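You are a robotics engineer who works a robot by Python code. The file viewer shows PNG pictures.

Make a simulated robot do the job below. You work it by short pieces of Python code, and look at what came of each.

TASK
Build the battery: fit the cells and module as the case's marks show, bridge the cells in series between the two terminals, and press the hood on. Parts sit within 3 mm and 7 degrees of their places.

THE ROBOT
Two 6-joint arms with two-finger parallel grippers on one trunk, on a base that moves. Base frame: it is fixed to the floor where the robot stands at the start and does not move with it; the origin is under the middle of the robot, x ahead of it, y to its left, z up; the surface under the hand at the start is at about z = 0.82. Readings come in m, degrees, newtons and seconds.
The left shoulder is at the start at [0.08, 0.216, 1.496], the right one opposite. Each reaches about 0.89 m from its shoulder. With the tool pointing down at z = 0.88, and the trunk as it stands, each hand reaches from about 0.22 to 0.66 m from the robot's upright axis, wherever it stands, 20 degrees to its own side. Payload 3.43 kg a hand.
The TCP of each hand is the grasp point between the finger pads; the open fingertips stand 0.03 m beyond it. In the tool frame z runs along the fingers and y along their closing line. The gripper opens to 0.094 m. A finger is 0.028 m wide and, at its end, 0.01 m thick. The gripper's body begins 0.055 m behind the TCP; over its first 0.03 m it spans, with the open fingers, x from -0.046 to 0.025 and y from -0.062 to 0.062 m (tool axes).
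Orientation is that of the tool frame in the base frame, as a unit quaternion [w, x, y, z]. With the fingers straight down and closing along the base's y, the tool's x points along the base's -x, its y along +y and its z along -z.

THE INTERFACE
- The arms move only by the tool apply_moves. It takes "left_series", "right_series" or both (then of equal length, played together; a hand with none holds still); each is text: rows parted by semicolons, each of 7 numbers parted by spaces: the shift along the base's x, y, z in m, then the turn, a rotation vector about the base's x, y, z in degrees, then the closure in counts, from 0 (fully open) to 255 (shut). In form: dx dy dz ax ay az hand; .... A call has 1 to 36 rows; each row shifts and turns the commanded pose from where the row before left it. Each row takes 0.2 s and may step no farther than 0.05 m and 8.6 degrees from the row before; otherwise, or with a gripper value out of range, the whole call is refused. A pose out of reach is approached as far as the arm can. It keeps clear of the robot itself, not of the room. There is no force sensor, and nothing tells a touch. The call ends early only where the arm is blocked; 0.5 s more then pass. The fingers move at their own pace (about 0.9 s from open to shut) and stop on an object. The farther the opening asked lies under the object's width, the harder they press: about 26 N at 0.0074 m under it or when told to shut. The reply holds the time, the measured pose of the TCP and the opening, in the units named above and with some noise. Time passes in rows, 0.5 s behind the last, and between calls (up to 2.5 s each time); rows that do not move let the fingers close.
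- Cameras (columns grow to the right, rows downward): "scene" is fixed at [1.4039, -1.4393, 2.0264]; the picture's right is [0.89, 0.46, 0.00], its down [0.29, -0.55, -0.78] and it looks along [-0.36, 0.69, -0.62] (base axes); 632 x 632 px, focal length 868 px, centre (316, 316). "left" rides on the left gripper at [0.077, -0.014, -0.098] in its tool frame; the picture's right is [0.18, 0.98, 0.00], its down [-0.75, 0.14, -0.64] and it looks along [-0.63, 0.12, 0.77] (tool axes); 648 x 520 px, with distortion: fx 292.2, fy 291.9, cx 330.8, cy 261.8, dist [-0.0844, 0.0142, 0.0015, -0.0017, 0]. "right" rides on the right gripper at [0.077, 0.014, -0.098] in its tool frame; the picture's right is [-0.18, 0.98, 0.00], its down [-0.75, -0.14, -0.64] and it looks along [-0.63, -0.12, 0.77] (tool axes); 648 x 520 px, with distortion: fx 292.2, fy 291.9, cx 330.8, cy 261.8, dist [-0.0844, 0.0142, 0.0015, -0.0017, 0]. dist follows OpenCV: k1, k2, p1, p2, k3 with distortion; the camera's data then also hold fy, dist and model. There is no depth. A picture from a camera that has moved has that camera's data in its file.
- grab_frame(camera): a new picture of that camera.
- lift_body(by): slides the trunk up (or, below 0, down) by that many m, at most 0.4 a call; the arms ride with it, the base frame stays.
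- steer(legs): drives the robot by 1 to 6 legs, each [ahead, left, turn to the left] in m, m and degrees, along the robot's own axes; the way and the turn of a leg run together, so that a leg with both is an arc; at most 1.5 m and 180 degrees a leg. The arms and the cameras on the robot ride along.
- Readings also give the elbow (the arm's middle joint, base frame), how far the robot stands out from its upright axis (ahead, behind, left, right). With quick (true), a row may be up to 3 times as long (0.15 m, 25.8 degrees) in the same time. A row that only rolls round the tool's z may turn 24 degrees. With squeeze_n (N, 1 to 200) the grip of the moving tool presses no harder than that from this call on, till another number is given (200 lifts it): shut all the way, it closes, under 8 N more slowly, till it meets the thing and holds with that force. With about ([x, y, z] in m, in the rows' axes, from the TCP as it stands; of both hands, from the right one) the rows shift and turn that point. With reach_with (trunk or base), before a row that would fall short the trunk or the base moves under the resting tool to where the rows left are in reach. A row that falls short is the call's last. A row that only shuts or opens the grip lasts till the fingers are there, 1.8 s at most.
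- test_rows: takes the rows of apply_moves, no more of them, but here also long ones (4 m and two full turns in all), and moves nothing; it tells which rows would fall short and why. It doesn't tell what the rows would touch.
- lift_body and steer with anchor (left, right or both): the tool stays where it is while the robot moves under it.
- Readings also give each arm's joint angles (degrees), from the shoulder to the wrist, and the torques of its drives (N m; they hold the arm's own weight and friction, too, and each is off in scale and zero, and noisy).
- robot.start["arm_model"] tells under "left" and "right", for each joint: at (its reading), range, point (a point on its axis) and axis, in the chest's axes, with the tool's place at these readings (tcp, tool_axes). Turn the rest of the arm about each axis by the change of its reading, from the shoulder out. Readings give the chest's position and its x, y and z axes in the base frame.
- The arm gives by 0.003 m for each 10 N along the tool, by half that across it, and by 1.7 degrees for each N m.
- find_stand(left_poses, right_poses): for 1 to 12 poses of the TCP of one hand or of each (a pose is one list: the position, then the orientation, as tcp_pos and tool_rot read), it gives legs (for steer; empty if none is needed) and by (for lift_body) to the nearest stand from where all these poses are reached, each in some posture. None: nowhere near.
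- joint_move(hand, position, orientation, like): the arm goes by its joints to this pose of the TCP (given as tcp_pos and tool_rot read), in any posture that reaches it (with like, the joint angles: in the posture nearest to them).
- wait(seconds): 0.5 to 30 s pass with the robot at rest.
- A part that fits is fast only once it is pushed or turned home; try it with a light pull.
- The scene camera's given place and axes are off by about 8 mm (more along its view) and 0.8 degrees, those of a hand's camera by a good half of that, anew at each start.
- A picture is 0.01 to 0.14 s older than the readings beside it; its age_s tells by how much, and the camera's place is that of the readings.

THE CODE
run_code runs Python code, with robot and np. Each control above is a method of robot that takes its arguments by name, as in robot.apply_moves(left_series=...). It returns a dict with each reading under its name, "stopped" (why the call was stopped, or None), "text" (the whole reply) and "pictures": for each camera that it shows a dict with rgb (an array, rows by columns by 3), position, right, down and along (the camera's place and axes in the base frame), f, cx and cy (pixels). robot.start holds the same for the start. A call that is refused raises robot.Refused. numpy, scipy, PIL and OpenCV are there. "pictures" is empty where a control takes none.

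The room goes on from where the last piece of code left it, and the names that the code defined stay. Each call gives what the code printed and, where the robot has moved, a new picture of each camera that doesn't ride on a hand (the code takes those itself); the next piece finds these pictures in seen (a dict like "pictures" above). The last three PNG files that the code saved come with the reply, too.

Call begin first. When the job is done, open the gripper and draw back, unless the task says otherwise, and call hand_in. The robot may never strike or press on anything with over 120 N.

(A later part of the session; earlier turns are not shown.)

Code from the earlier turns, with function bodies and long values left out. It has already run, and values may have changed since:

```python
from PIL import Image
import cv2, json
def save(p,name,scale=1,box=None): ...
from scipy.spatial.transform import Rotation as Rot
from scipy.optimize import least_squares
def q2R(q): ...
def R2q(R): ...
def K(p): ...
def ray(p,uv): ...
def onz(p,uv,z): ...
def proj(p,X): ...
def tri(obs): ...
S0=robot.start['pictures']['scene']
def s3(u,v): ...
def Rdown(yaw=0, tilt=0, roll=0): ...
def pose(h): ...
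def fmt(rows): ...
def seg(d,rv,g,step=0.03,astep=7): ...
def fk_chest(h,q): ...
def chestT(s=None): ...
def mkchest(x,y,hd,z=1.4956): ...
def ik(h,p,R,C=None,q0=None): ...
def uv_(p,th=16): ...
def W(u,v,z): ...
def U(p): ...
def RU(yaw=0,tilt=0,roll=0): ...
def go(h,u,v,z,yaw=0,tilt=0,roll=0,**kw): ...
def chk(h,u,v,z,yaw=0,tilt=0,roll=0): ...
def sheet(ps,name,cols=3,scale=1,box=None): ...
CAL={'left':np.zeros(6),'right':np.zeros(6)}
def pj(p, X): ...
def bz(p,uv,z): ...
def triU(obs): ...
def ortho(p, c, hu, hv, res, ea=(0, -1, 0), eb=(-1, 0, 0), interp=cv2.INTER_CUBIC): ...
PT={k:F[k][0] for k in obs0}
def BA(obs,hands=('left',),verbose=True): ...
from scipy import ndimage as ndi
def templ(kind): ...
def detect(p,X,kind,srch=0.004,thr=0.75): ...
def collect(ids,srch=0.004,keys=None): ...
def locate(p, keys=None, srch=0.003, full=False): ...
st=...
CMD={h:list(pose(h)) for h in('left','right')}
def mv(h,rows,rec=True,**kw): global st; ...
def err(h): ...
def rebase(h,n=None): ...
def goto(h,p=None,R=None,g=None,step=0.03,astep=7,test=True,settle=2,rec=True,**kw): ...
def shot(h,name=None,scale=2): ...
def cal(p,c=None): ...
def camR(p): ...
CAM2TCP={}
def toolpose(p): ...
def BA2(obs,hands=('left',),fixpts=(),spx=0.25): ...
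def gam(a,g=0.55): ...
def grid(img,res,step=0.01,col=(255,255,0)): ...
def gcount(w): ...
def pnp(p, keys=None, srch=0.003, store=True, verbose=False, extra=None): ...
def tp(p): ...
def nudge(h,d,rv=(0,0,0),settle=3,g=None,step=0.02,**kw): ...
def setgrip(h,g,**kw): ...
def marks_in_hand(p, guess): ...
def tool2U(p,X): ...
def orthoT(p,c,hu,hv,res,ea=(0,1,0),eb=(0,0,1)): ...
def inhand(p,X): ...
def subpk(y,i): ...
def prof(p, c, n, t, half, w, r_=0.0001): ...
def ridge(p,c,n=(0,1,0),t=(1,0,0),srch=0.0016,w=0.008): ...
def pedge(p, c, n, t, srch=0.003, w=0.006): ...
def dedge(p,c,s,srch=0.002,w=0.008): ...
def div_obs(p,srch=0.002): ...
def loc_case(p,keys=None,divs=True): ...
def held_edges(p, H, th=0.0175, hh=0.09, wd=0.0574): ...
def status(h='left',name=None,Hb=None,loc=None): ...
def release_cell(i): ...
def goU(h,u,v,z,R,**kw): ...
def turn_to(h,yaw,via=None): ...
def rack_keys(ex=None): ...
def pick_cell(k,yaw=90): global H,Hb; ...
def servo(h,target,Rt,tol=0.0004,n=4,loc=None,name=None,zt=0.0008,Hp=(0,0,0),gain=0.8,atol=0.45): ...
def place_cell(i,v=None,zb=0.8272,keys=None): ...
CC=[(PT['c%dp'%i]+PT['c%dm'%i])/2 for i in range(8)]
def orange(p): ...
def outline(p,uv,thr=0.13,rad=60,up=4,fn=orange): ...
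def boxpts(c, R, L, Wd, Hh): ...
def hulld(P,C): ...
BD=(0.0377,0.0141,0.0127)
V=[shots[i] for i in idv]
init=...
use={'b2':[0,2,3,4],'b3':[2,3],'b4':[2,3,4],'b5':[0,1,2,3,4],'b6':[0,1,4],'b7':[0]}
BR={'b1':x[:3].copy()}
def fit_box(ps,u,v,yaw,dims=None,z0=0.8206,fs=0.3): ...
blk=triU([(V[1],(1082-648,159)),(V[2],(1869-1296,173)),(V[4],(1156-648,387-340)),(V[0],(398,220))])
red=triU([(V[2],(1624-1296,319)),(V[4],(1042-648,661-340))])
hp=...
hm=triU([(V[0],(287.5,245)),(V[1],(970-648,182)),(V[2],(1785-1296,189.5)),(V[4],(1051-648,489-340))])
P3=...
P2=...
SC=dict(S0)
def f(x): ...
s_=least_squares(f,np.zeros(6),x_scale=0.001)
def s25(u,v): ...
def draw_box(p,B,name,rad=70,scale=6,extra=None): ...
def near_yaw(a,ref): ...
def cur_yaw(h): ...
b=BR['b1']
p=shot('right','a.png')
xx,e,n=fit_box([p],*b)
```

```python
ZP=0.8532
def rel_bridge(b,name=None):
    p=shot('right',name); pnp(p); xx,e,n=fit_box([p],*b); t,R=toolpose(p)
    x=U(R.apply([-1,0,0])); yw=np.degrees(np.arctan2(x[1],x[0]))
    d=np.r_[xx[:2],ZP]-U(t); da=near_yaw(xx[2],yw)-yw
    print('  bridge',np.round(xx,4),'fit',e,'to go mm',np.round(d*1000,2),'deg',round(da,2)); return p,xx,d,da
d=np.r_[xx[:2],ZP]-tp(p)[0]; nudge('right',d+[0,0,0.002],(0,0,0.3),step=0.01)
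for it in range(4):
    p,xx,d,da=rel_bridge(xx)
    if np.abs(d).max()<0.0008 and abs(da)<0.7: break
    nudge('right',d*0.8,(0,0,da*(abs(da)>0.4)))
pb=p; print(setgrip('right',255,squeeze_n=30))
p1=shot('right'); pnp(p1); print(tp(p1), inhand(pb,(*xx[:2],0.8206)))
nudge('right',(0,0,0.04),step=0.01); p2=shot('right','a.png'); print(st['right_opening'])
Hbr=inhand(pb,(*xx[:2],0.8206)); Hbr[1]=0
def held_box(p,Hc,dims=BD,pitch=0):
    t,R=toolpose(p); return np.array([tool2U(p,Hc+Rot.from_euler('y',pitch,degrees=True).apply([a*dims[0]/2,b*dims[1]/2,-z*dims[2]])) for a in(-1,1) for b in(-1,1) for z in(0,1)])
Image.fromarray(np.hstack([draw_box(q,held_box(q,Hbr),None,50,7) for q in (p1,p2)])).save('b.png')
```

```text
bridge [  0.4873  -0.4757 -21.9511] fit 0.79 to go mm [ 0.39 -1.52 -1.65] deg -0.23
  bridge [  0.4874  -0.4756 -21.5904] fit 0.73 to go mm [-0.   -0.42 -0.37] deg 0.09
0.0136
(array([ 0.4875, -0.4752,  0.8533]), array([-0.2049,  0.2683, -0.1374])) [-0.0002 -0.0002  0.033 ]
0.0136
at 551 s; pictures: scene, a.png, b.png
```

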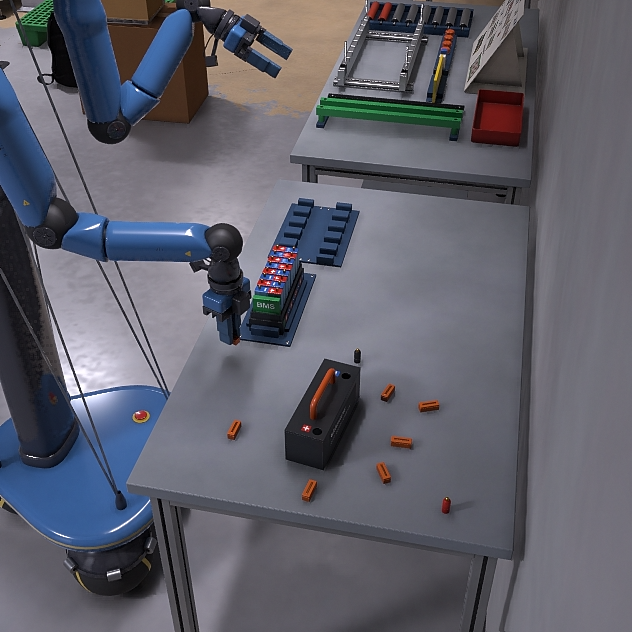

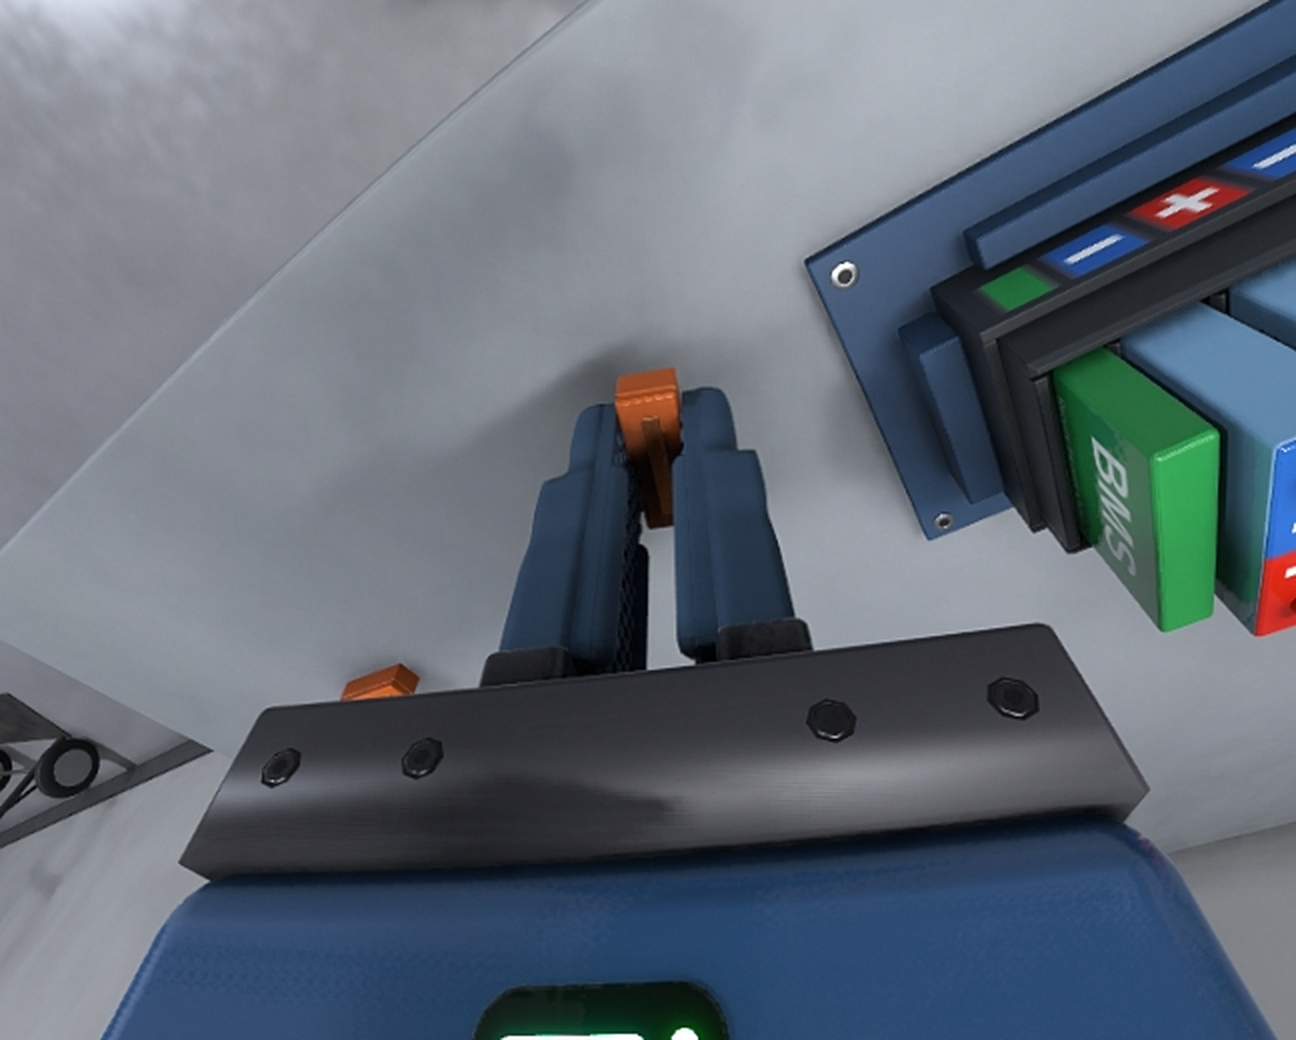

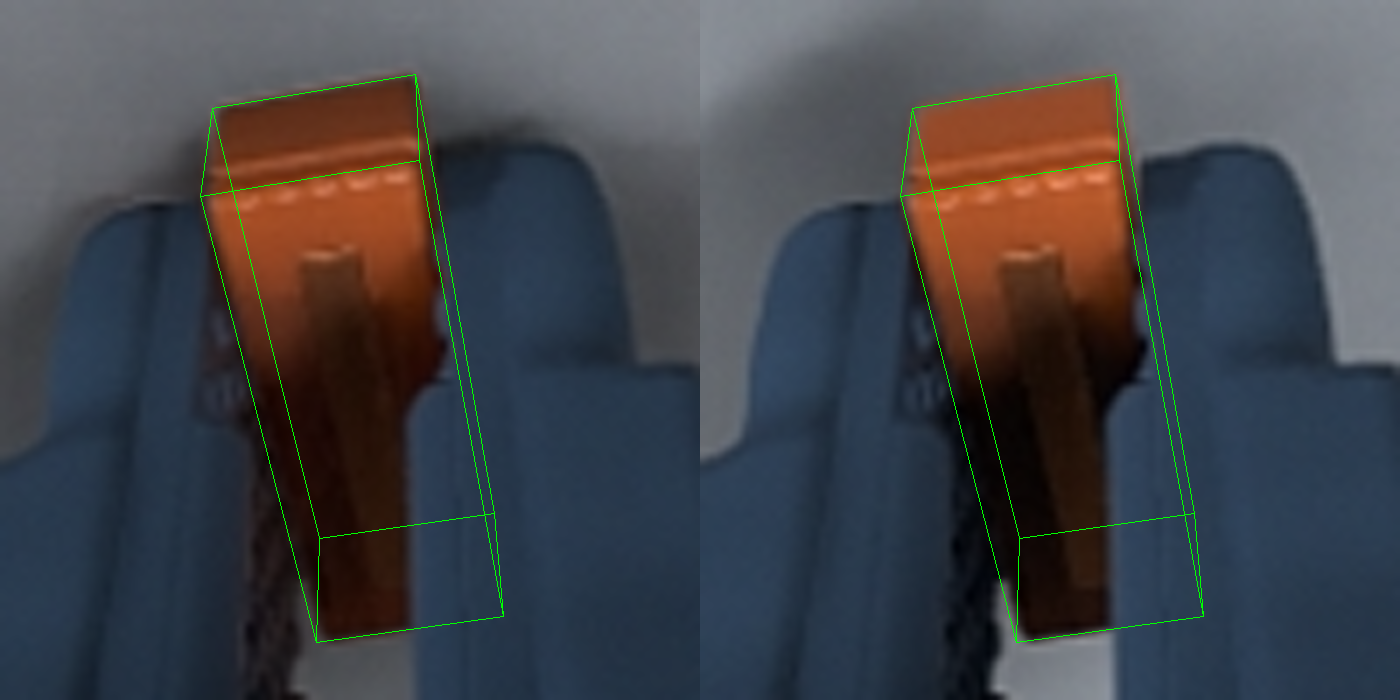

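```python
CK=['s1','s2','s3','s4']+['c%d%s'%(i,s) for i in range(8) for s in 'pm']
def loc_top(p): return pnp(p,keys=CK)
def pins(i,side): return np.array([CC[i][0]+side*0.019,CC[i][1],0.9178])
def pair(i,side):
    a,b=pins(i,side),pins(i+1,side); return (a+b)/2, np.degrees(np.arctan2(-(a-b)[0],(a-b)[1]))
Hbr=np.array([0.0,0,0.0335])
tg,dy=pair(6,1); print(tg,dy)
u0=U(CMD['right'][0]); go('right',u0[0],u0[1],0.99,cur_yaw('right'),settle=0)
go('right',tg[0],tg[1],0.99,-90+dy*0.7,settle=0); go('right',tg[0],tg[1],0.935+Hbr[2],-90+dy*0.7,settle=3,step=0.01)
p=servo('right',(tg[0],tg[1],0.9305),RU(-90+dy*0.7),loc=loc_top,Hp=Hbr,tol=0.0004,zt=0.001,n=6,name='a.png')
draw_box(p,held_box(p,Hbr),'b.png',60,7)
```

```text
[ 0.5582 -0.3531  0.9178] 2.246679831784652
goto err [ 1.7488  2.7384 -1.1189 -0.0703  0.0905 -0.2268]
  servo (7, 0.18) err mm [-2.9   0.43 -3.39] deg [ 0.03 -0.12 -0.11]
  servo (6, 0.21) err mm [ 0.19  0.08 -0.87] deg [-0.01  0.03 -0.04]
at 557 s; pictures: scene, a.png, b.png
```

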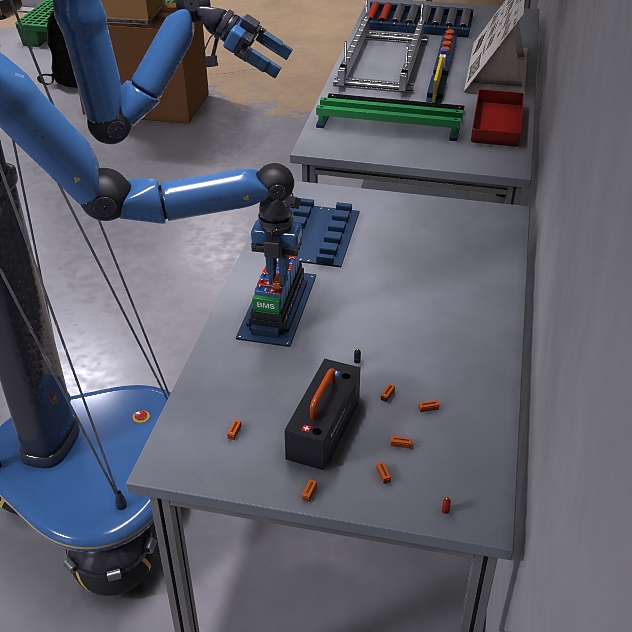

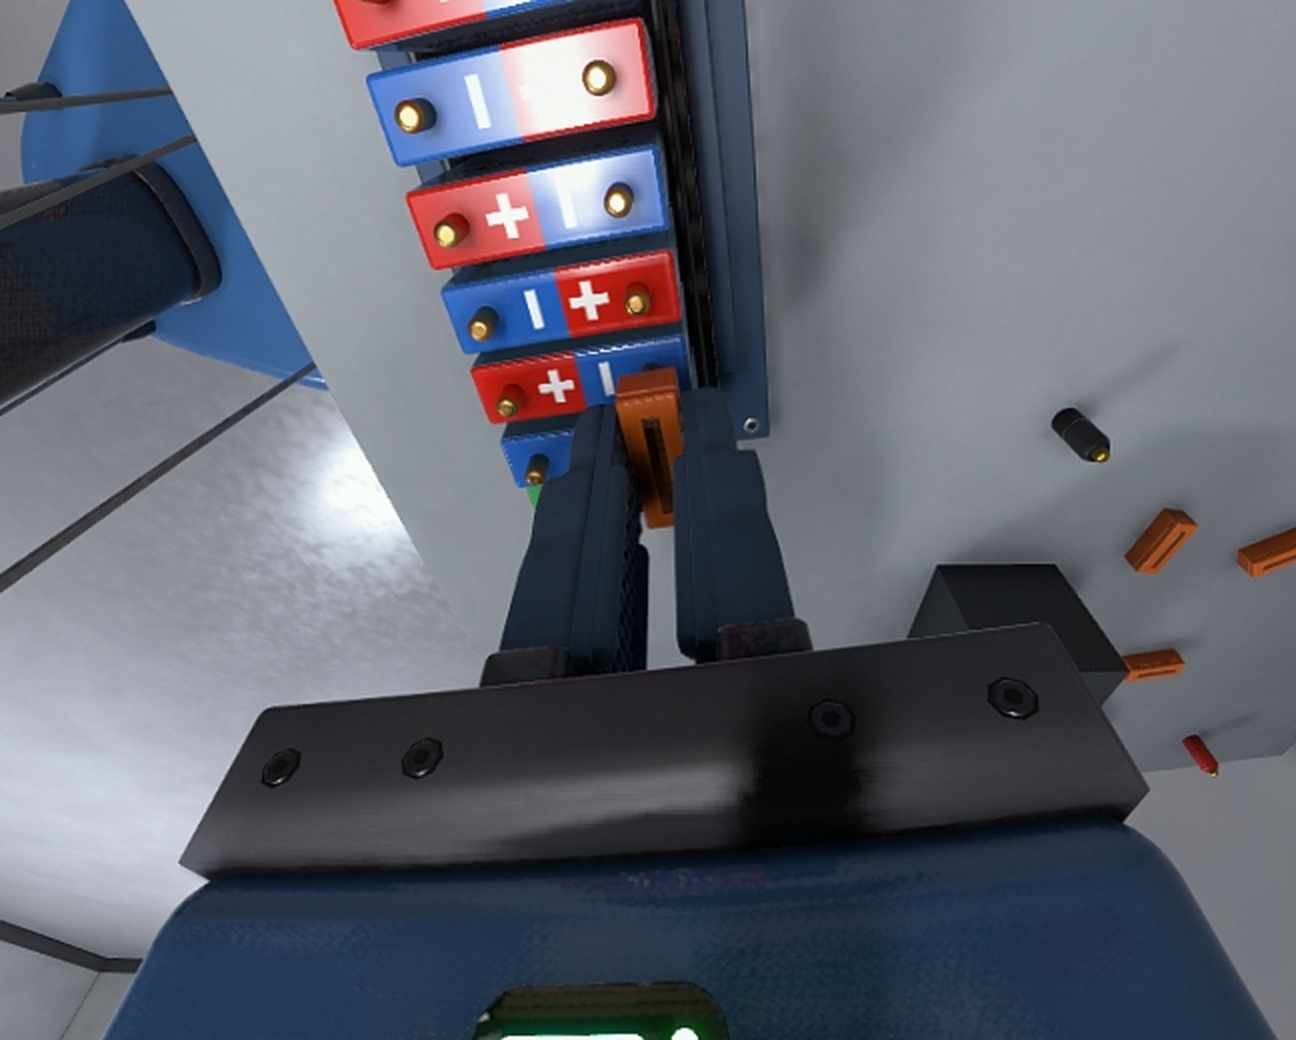

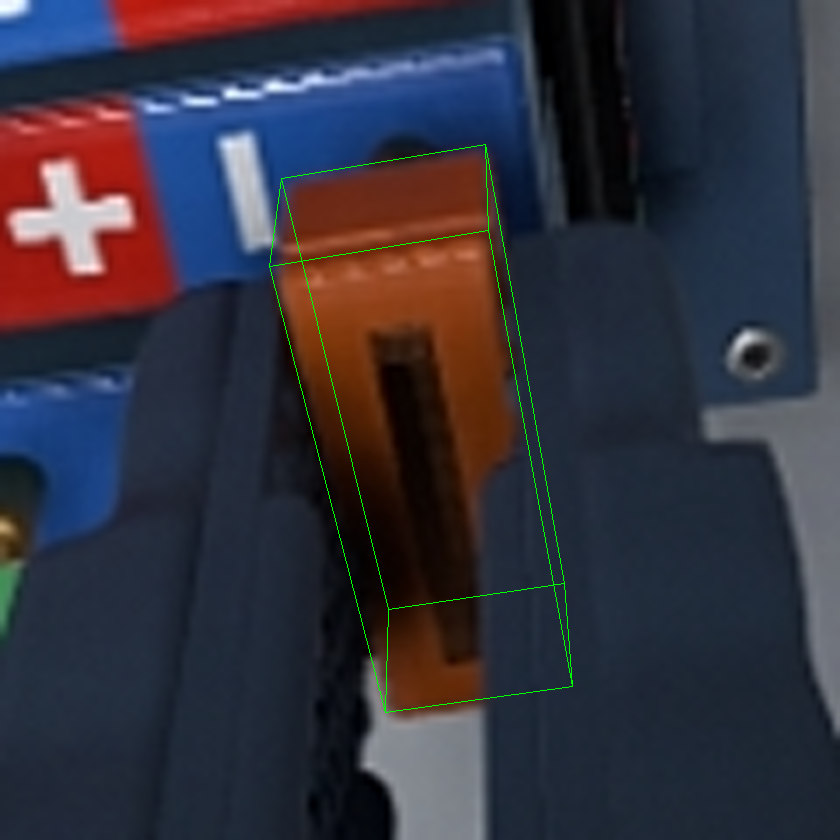

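```python
Hbr=np.array([-0.0004,0,0.0333])
def step_down(tg,Hp,dz,p,corr=0.6,name=None,h='right',loc=None):
    e=np.array(tg)-tool2U(p,Hp); nudge(h,(e[0]*corr,e[1]*corr,dz),step=0.002)
    p=shot(h,name); q=(loc or loc_top)(p); b=tool2U(p,Hp)
    print('  dz',round(dz*1000,1),q,'off mm',np.round((b-tg)*1000,2),'rot',np.round(tp(p)[1],2),'lag',np.round((tp(p)[0]-U(CMD[h][0]))*1000,1),'tq',st[h+'_joint torques'][:6],st[h+'_opening']); return p
for dz in (-0.003,-0.003,-0.002,-0.002,-0.002,-0.002):
    p=step_down(tg,Hbr,dz,p,name='a.png')
draw_box(p,held_box(p,Hbr),'b.png',60,7)
```

```text
dz -3.0 (6, 0.18) off mm [-0.29  0.94 10.5 ] rot [-0.03  0.01  0.1 ] lag [ 1.9  0.7 -1.2] tq [-1.44, 17.1, -1.98, 10.42, -0.14, -0.16] 0.0135
  dz -3.0 (7, 0.2) off mm [-0.7  -0.01  7.95] rot [-0.05 -0.01  0.08] lag [ 1.3  0.3 -0.7] tq [-1.37, 17.19, -1.75, 10.43, -0.17, -0.18] 0.0135
  dz -2.0 (6, 0.17) off mm [0.61 0.24 6.9 ] rot [0.03 0.09 0.07] lag [2.3 0.6 0.2] tq [-1.27, 17.16, -1.89, 10.53, -0.12, -0.17] 0.0135
  dz -2.0 (6, 0.15) off mm [0.61 0.27 3.73] rot [0.06 0.09 0.06] lag [ 2.7  0.7 -1. ] tq [-1.3, 18.02, -1.87, 10.64, -0.16, -0.07] 0.0135
  dz -2.0 (6, 0.16) off mm [-0.52  0.04  2.2 ] rot [0.03 0.03 0.05] lag [ 1.9  0.7 -0.5] tq [-1.25, 17.37, -1.83, 10.1, -0.12, -0.18] 0.0135
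  dz -2.0 (6, 0.15) off mm [-0.13 -0.05  0.91] rot [-0.09  0.06  0.1 ] lag [2.  0.7 0.2] tq [-1.25, 16.36, -1.87, 9.4, -0.09, -0.01] 0.0135
at 564 s; pictures: scene, a.png, b.png
```

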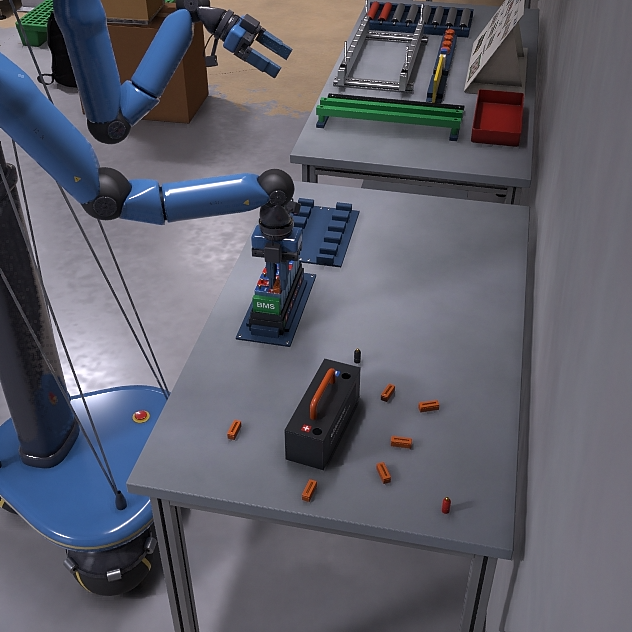

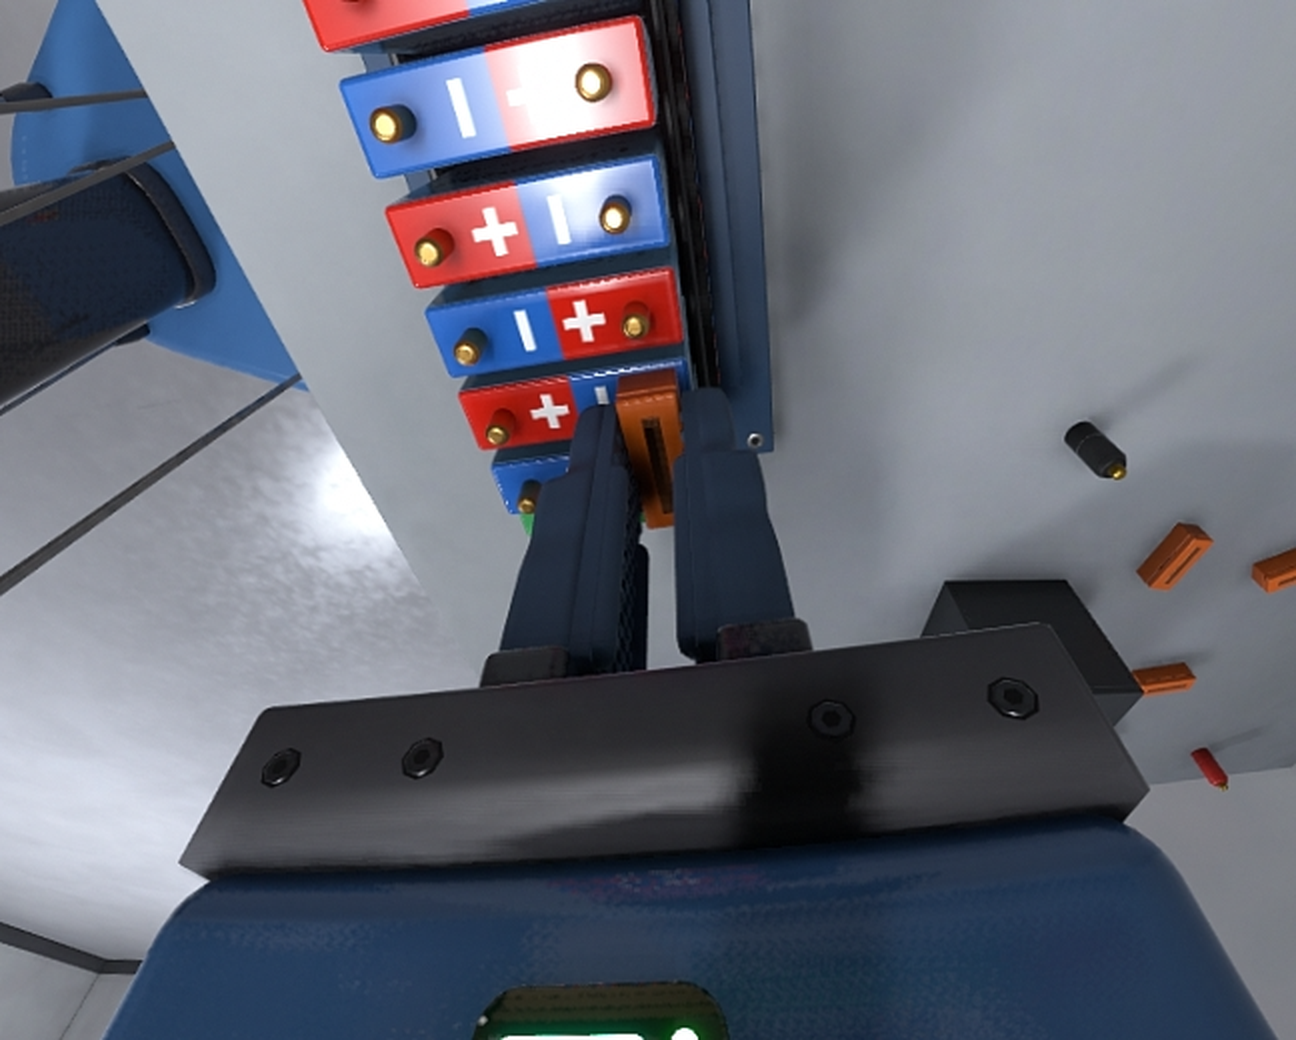

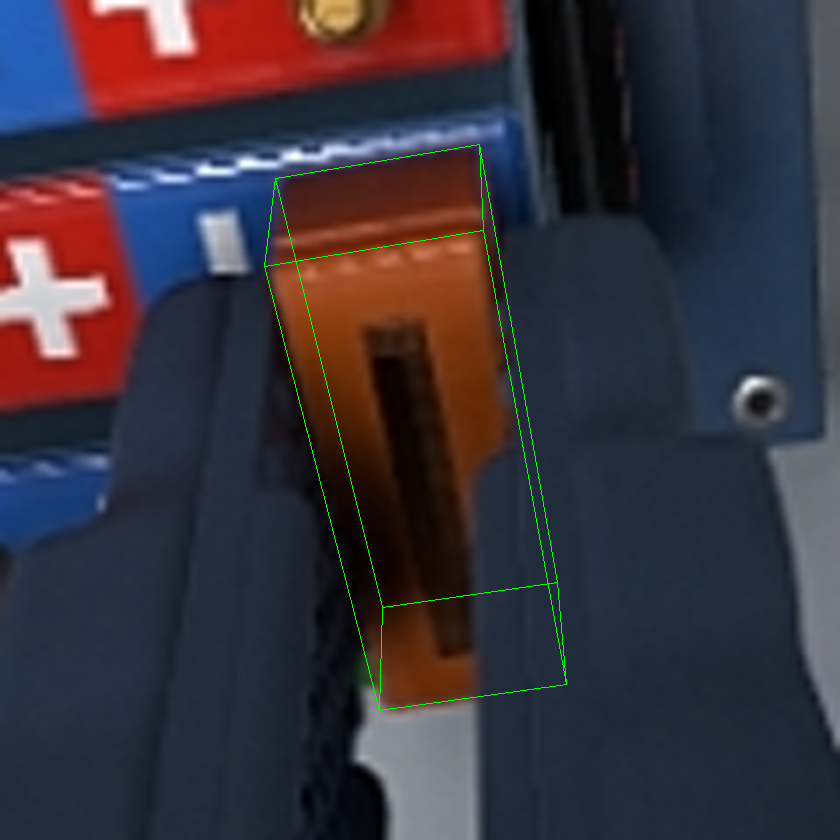

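```python
for dz in (-0.002,-0.002,-0.002,-0.002,0.008,0.001,0.001,0.001):
    p=step_down(tg,Hbr,dz,p,corr=0,name='a.png')
draw_box(p,held_box(p,Hbr),'b.png',60,7)
```

```text
dz -2.0 (6, 0.14) off mm [-0.09  0.02  0.98] rot [-0.09 -0.03  0.1 ] lag [1.9 0.7 2.3] tq [-1.77, 13.39, -1.91, 7.18, 0.02, -0.06] 0.0135
  dz -2.0 (6, 0.15) off mm [-0.01  0.12  1.03] rot [-0.09  0.04  0.09] lag [2.1 0.8 4.3] tq [-1.63, 13.05, -1.66, 7.29, -0.02, 0.28] 0.0135
  dz -2.0 (6, 0.17) off mm [-0.02  0.16  1.03] rot [-0.07 -0.09  0.06] lag [2.  0.9 6.3] tq [-1.87, 10.71, -1.9, 5.69, 0.1, 0.15] 0.0135
  dz -2.0 (6, 0.2) off mm [0.1  0.3  1.06] rot [-0.08 -0.02  0.03] lag [2.1 1.  8.4] tq [-1.75, 9.59, -1.93, 4.74, 0.04, 0.66] 0.0135
  dz 8.0 (6, 0.17) off mm [0.4  0.34 1.06] rot [ 0.02 -0.    0.05] lag [2.5 1.  0.4] tq [-1.43, 15.73, -1.74, 9.25, -0.02, -0.23] 0.0135
  dz 1.0 (6, 0.16) off mm [0.37 0.33 1.05] rot [0.03 0.08 0.05] lag [ 2.5  1.  -0.7] tq [-1.35, 17.52, -1.93, 10.15, -0.11, -0.13] 0.0135
  dz 1.0 (6, 0.15) off mm [0.47 0.34 1.68] rot [ 0.03 -0.02  0.03] lag [ 2.5  1.  -1. ] tq [-1.34, 17.49, -1.69, 10.35, -0.12, -0.18] 0.0135
  dz 1.0 (6, 0.17) off mm [0.73 0.43 2.43] rot [0.05 0.11 0.06] lag [ 2.8  1.1 -1.3] tq [-1.23, 17.64, -1.79, 10.32, -0.12, -0.15] 0.0135
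at 572 s; pictures: scene, a.png, b.png
```

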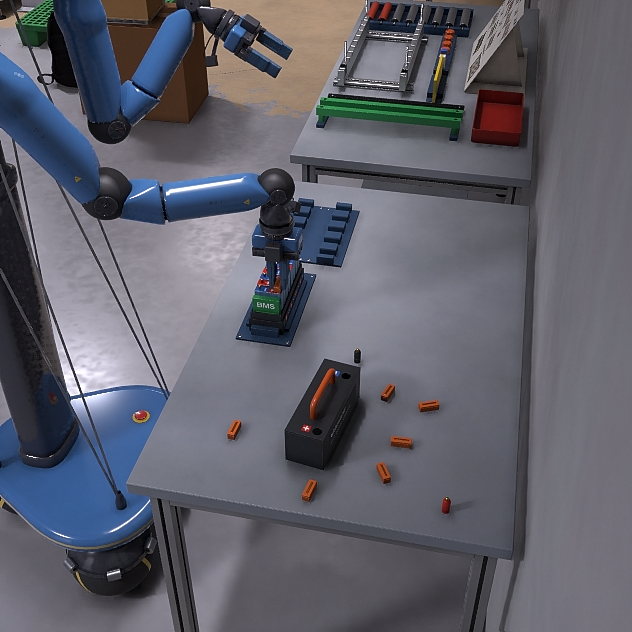

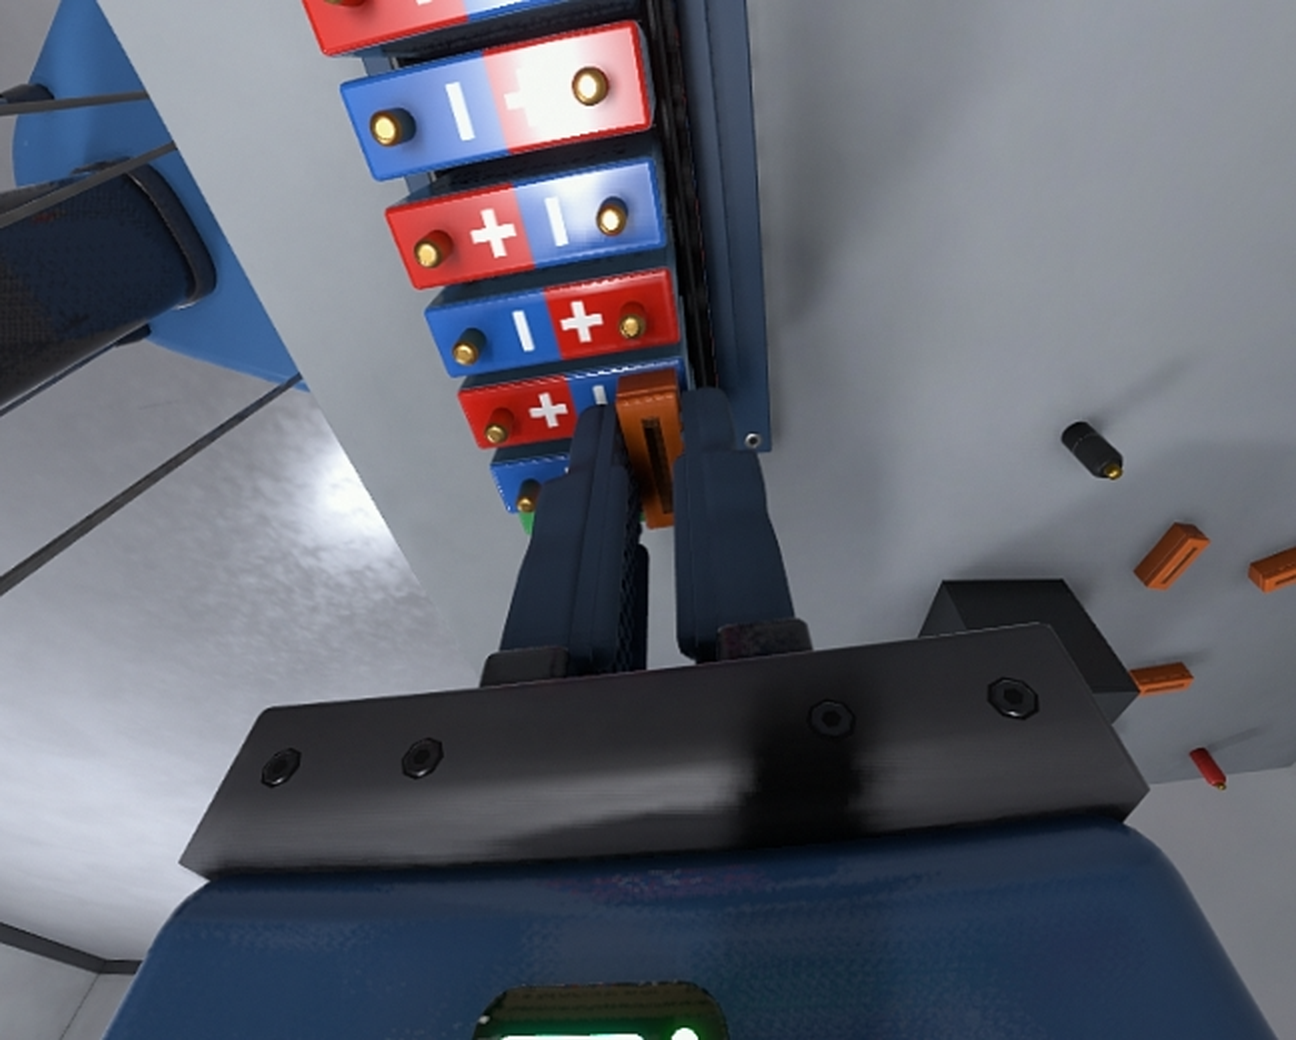

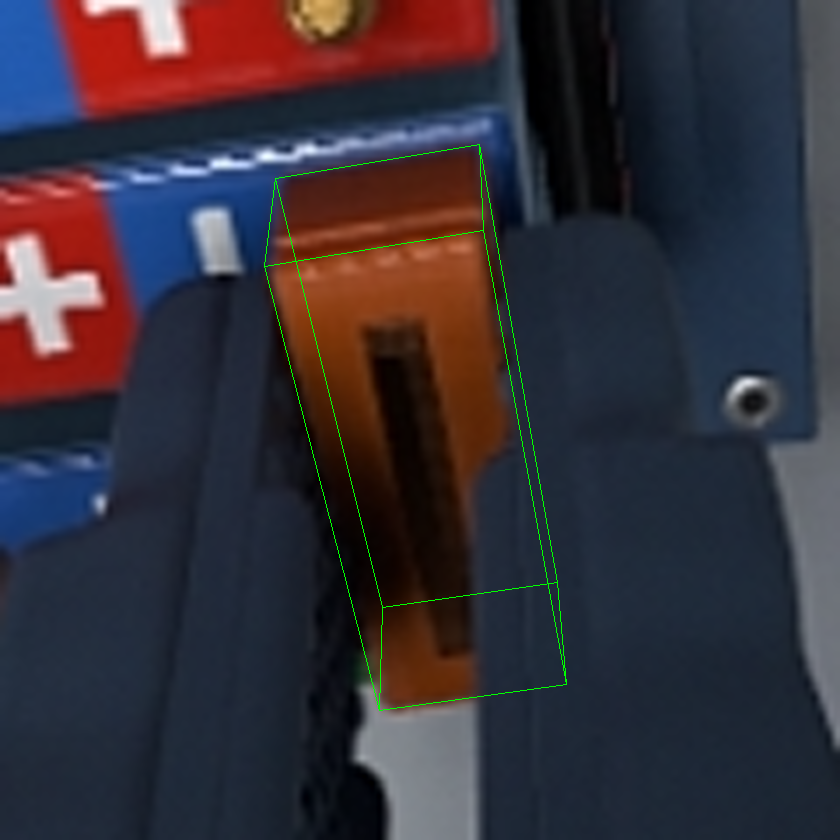

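```python
def held_front(p,Hc):
    t,R=toolpose(p); ex,ey,ez=[U(R.apply(e)) for e in np.eye(3)]
    a,yv=prof(p,tool2U(p,Hc+[0.0135,0,-0.013]),ex,ey,0.004,0.001); L=yv[:,0]; g=ndi.gaussian_filter1d(L,3,order=1); 
    return round((a[0]+subpk(g,g.argmax())*0.0001)*1000,2)
print(held_front(p,Hbr))
for dz in (-0.008,-0.003,-0.002,-0.002,-0.002,0.013,0.002,0.002):
    p=step_down(tg,Hbr,dz,p,corr=0,name='a.png'); print(held_front(p,Hbr))
```

```text
-0.2
  dz -8.0 (6, 0.17) off mm [0.65 0.32 0.98] rot [ 0.07 -0.15  0.04] lag [2.6 0.9 5.3] tq [-1.18, 11.58, -1.78, 6.08, -0.26, -0.03] 0.0135
-0.24
  dz -3.0 (6, 0.17) off mm [0.71 0.36 1.  ] rot [ 0.08 -0.21  0.03] lag [2.6 1.  8.3] tq [-0.96, 8.94, -1.83, 3.95, -0.23, 0.15] 0.0135
-0.11
  dz -2.0 (6, 0.17) off mm [0.72 0.37 0.9 ] rot [ 0.08 -0.42  0.01] lag [ 2.5  1.  10.2] tq [-1.33, 5.8, -1.94, 2.67, -0.08, 0.05] 0.0135
-0.23
  dz -2.0 (6, 0.21) off mm [0.79 0.59 0.94] rot [ 0.04 -0.53 -0.04] lag [ 2.5  1.2 12.2] tq [-2.25, 4.1, -1.67, 0.99, 0.29, 0.27] 0.0135
-0.13
  dz -2.0 (6, 0.23) off mm [0.85 0.63 0.84] rot [ 0.2  -0.59 -0.04] lag [ 2.6  1.2 14.1] tq [-1.75, 2.66, -1.79, -0.34, 0.06, 0.43] 0.0136
-0.13
  dz 13.0 (6, 0.17) off mm [-0.63  0.49  0.9 ] rot [ 0.1  -0.08  0.05] lag [1.4 1.1 1.2] tq [-1.45, 15.24, -1.89, 8.77, -0.11, -0.35] 0.0135
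-0.14
  dz 2.0 (6, 0.15) off mm [-1.03  0.28  1.35] rot [ 0.01 -0.    0.11] lag [ 1.   0.9 -0.4] tq [-1.41, 16.96, -1.7, 10.18, 0.0, -0.41] 0.0135
-0.15
  dz 2.0 (6, 0.17) off mm [-0.73  0.36  3.35] rot [0.07 0.07 0.03] lag [ 1.4  1.  -0.4] tq [-1.35, 17.64, -1.96, 10.24, -0.14, -0.12] 0.0135
-0.18
at 581 s; pictures: scene, a.png
```

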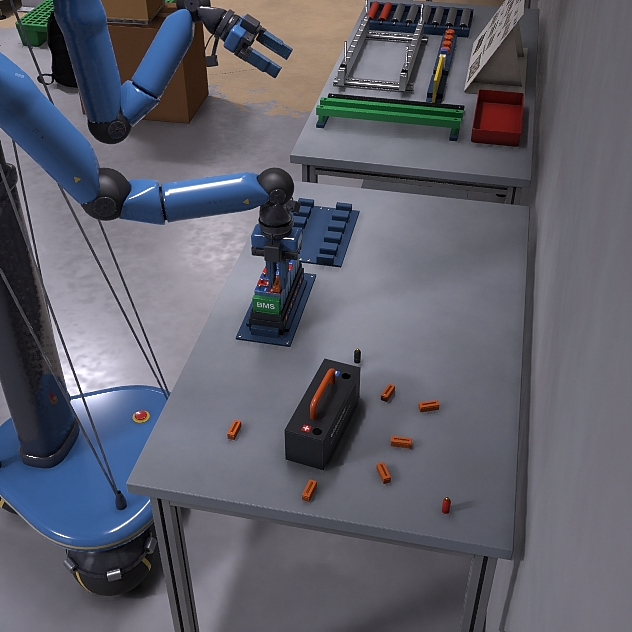

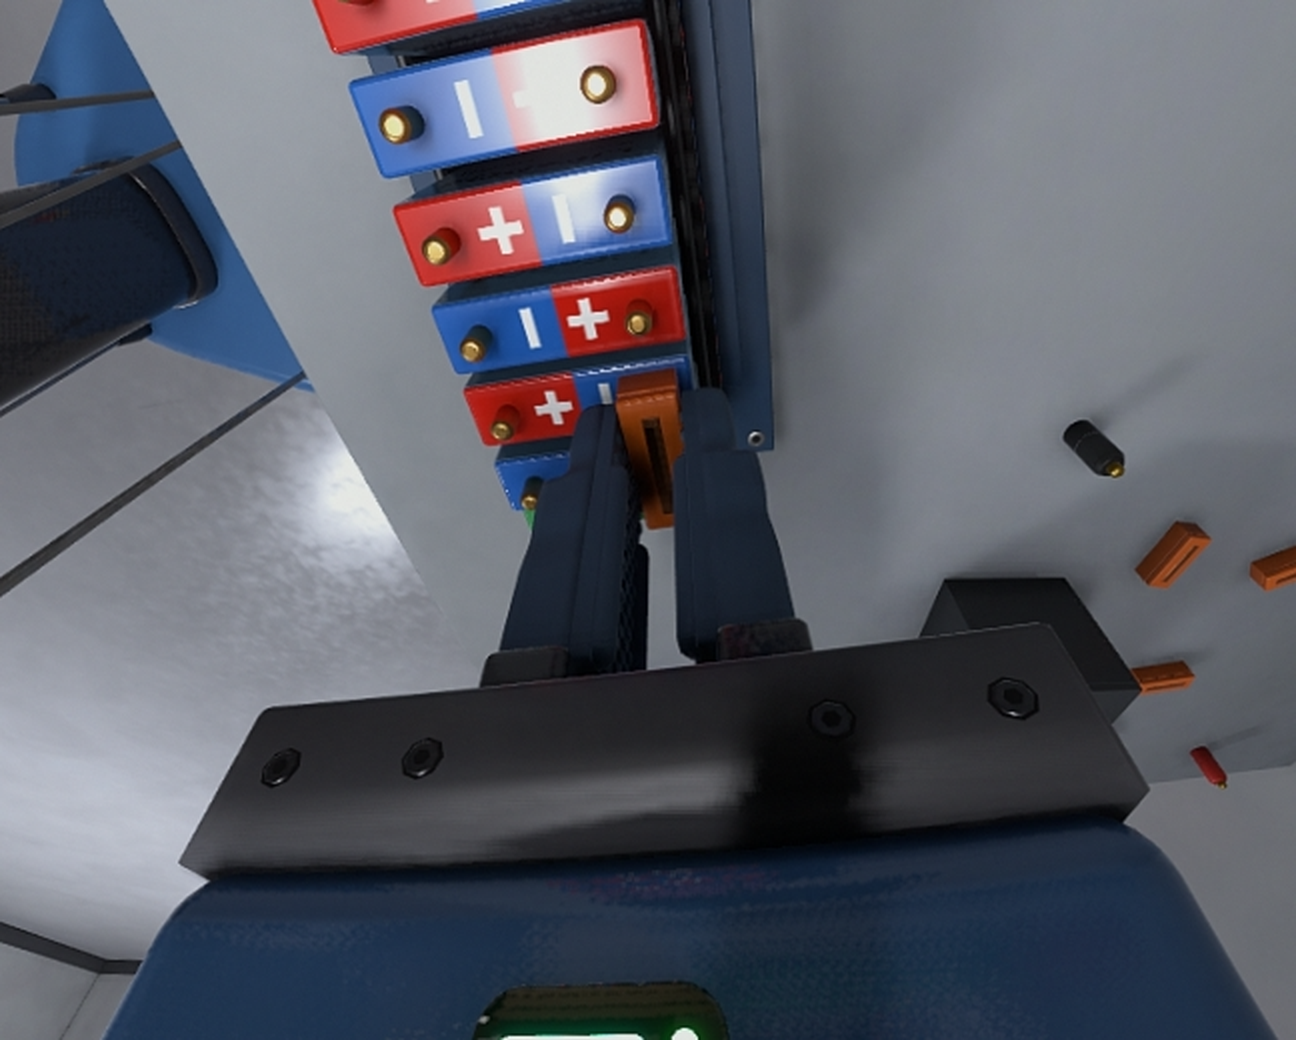

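```python
p=step_down(tg,Hbr,-0.004,p,corr=0.6)
print(setgrip('right',gcount(0.023)))
nudge('right',(0,0,0.012),step=0.004,settle=0); nudge('right',(0,0,0.04),step=0.015,g=gcount(0.04))
p=shot('right','a.png'); print(loc_top(p))
go('right',0.55,-0.36,1.0,0,settle=3); p2=shot('right'); print(loc_top(p2))
go('right',0.50,-0.36,0.99,0,-25,settle=3); p3=shot('right'); print(loc_top(p3))
B=boxpts(tg,Rot.from_euler('z',90+dy*0.7,degrees=True),0.0372,0.0136,0.013)
Image.fromarray(np.hstack([draw_box(q,B,None,45,6) for q in (p,p2,p3)])).save('b.png')
```

```text
dz -4.0 (6, 0.17) off mm [-0.36  0.64  0.97] rot [ 0.12 -0.    0.05] lag [1.3 1.4 1.2] tq [-1.37, 16.22, -1.73, 9.23, -0.13, -0.04] 0.0135
0.0228
(6, 0.2)
goto err [ 2.3153  2.026  -1.0589  0.1135 -0.0158 -0.1581]
(19, 0.1)
goto err [ 2.7406  2.7159 -0.4989  0.1646  0.1328 -0.0847]
(17, 0.13)
at 590 s; pictures: scene, a.png, b.png
```

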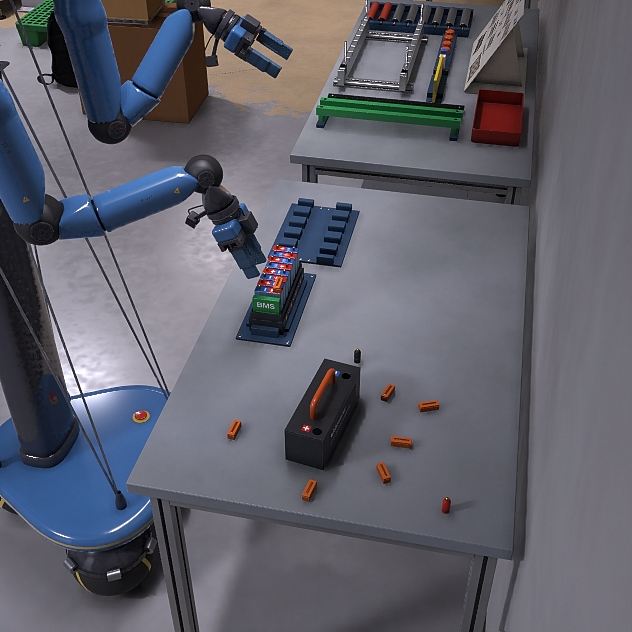

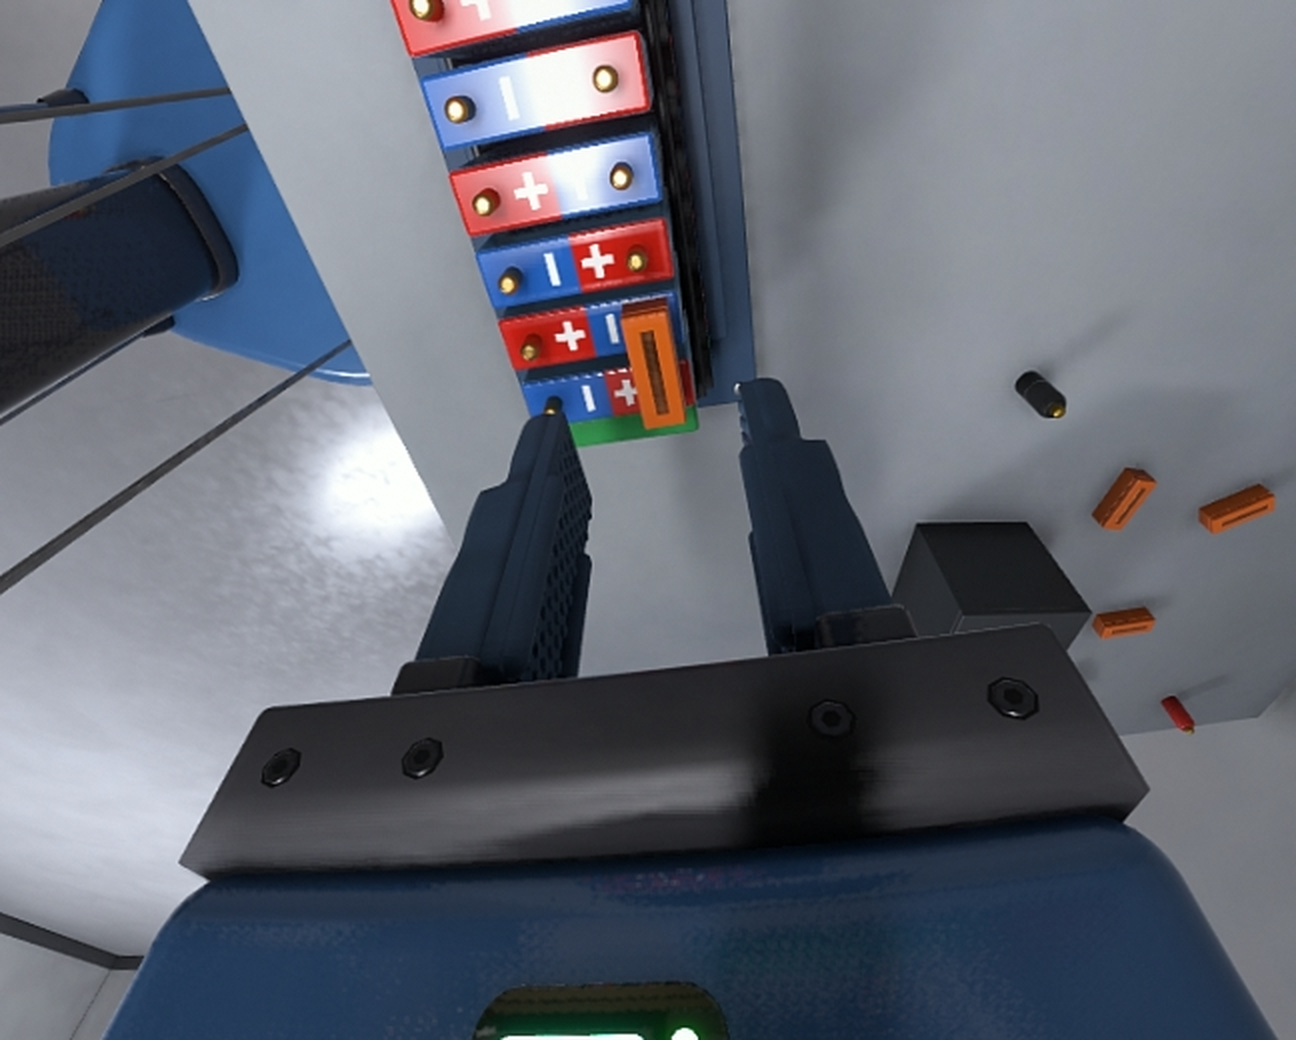

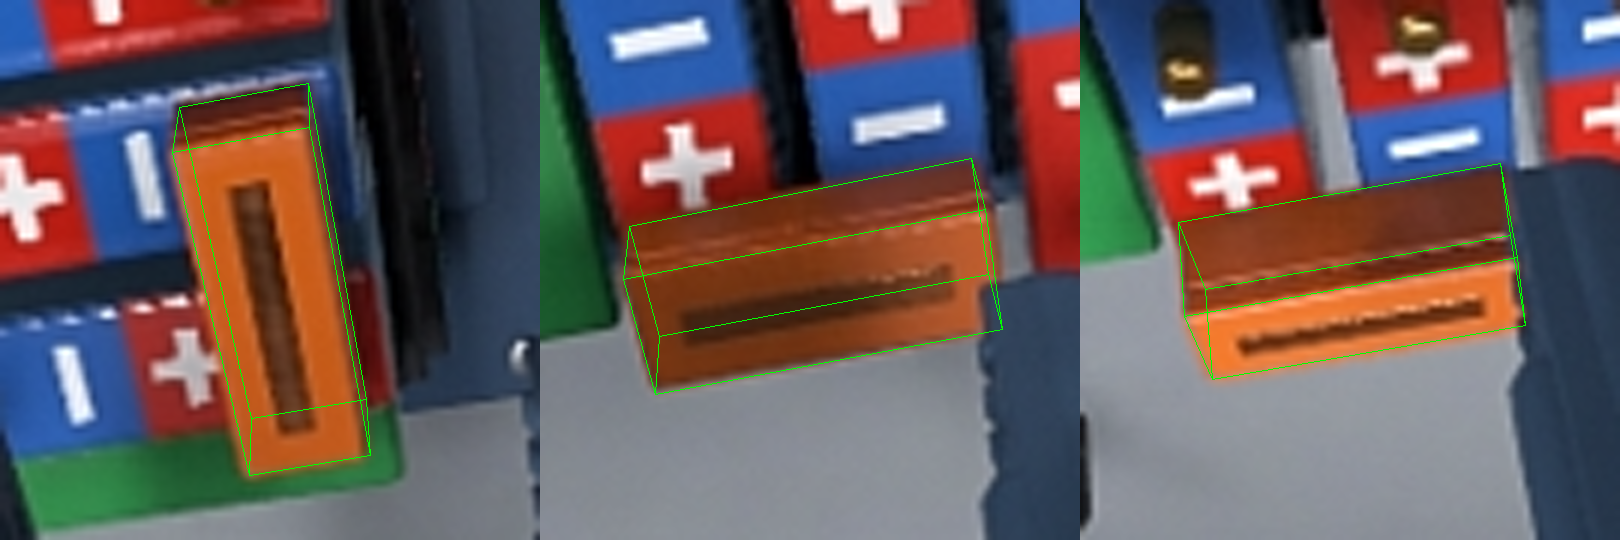

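```python
def yaw_path(h,yaw):
    y0=cur_yaw(h); n=int(np.ceil(abs(yaw-y0)/120))
    for k in range(1,n+1): goto(h,None,RU(y0+(yaw-y0)*k/n),settle=0,astep=8)
def pick_bridge(k,ref,zsafe=0.99):
    global Hbr
    b=BR[k]; yaw=near_yaw(b[2],ref)
    go('right',b[0],b[1],zsafe,cur_yaw('right'),settle=0,g=gcount(0.04)); yaw_path('right',yaw)
    go('right',b[0],b[1],0.895,yaw,settle=4,step=0.02)
    p,xx,d,da=rel_bridge(b); assert np.abs(d[:2]).max()<0.008 and abs(da)<6
    nudge('right',d*[1,1,0],(0,0,da),settle=0); nudge('right',(0,0,d[2]+0.002),step=0.01)
    for it in range(4):
        p,xx,d,da=rel_bridge(xx)
        if (np.abs(d).max()<0.0008 and abs(da)<0.8) or it==3: break
        assert np.abs(d).max()<0.006
        nudge('right',d*0.8,(0,0,da*(abs(da)>0.5)))
    w=setgrip('right',255); assert 0.0125<w<0.0145,w
    Hbr=inhand(p,(*xx[:2],0.820)); Hbr[1]=0
    nudge('right',(0,0,0.04),step=0.01); p2=shot('right'); hf=held_front(p2,Hbr+[0,0,-0.0004]); print('  held',w,Hbr*1000,'front',hf,st['right_opening'])
    Hbr[0]+=np.clip(hf+0.2,-1.5,1.5)/1000 if abs(hf)<2 else 0
    im=draw_box(p2,held_box(p2,Hbr),'a.png',50,6)
    u0=U(CMD['right'][0]); go('right',u0[0],u0[1],zsafe,yaw,settle=0)
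def place_bridge(i,side,base=-90,zsafe=0.99):
    tg,dy=pair(i,side); yaw=base+dy*0.8
    go('right',tg[0],tg[1],zsafe,cur_yaw('right'),settle=0); yaw_path('right',yaw)
    go('right',tg[0],tg[1],0.937+Hbr[2],yaw,settle=3,step=0.01)
    p=servo('right',(tg[0],tg[1],0.9315),RU(yaw),loc=loc_top,Hp=Hbr,tol=0.0005,zt=0.0012,n=6)
    assert abs(p['e'][:2]).max()<0.0009
    lag0=tp(p)[0][2]-U(CMD['right'][0])[2]
    for dz in (-0.003,-0.003,-0.003):
        p=step_down(tg,Hbr,dz,p); assert tp(p)[0][2]-U(CMD['right'][0])[2]-lag0<0.003,'blocked'
    p=step_down(tg,Hbr,-(tool2U(p,Hbr)[2]-tg[2])-0.003,p); off=tool2U(p,Hbr)-tg; assert off[2]<0.0018,off
    nudge('right',(0,0,0.002),settle=0)
    setgrip('right',gcount(0.023))
    nudge('right',(0,0,0.014),step=0.004,settle=0); nudge('right',(0,0,0.03),step=0.015,g=gcount(0.04))
    p=shot('right'); loc_top(p); draw_box(p,boxpts(tg,Rot.from_euler('z',90+dy*0.8,degrees=True),0.0372,0.0136,0.013),'b.png',100,4)
go('right',0.52,-0.45,1.0,0)
pick_bridge('b2',90); place_bridge(5,-1)
```

```text
goto err [ 4.3228 -0.563  -1.0989  0.2427  0.0818 -0.1582]
goto err [ 3.3116 -0.3166  0.7011  0.0289  0.1595 -0.1751]
goto err [ 3.0062  3.7216  1.2011 -0.0653  0.0941 -0.2636]
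  bridge [ 0.5558 -0.6847 85.3916] fit 0.21 to go mm [ -4.02  -2.76 -41.73] deg 0.37
  bridge [ 0.5559 -0.6844 84.9465] fit 0.44 to go mm [ 1.09  2.69 -1.65] deg -0.63
  bridge [ 0.5544 -0.6846 84.926 ] fit 0.44 to go mm [ 0.23  0.49 -0.15] deg -0.09
  held 0.0135 [-0.4721  0.     33.3482] front 0.33 0.0135
goto err [ 3.1189  0.2478  2.0011  0.0288  0.1594 -0.2636]
goto err [ 3.6534  1.7592  1.2011  0.1137  0.2295 -0.3651]
goto err [ 3.0462  1.8906  0.5611  0.1137  0.2296 -0.1133]
  servo (8, 0.17) err mm [-2.9  -1.06 -5.27] deg [-0.25 -0.24  0.14]
  servo (8, 0.18) err mm [-0.18 -0.53 -1.46] deg [-0.2  -0.37  0.12]
  servo (9, 0.19) err mm [-0.32 -0.55 -0.09] deg [0.27 0.21 0.17]
  servo (9, 0.2) err mm [0.26 0.65 0.19] deg [0.18 0.25 0.12]
  servo (9, 0.17) err mm [ 0.29 -0.47 -0.44] deg [0.19 0.35 0.11]
  dz -3.0 (9, 0.2) off mm [ 0.08 -0.44 11.83] rot [-0.19 -0.03 -0.12] lag [2.3 1.1 0.9] tq [-1.51, 15.71, -1.73, 10.39, -0.13, -0.18] 0.0135
  dz -3.0 (9, 0.45) off mm [-0.07 -0.97  7.01] rot [-0.07 -0.06 -0.08] lag [ 2.2  0.2 -0.9] tq [-0.74, 15.46, -1.95, 9.93, -0.35, -0.29] 0.0135
  dz -3.0 (8, 0.46) off mm [-0.77 -1.24  4.87] rot [-0.2  -0.05 -0.02] lag [ 1.4 -0.6 -0. ] tq [-1.34, 16.0, -1.9, 10.04, -0.17, -0.25] 0.0135
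  dz -7.9 (7, 0.57) off mm [0.15 0.82 0.95] rot [-0.05  0.06 -0.04] lag [1.9 0.7 3.9] tq [-1.39, 13.58, -1.84, 8.17, -0.21, 0.37] 0.0135
at 628 s; pictures: scene, a.png, b.png
```

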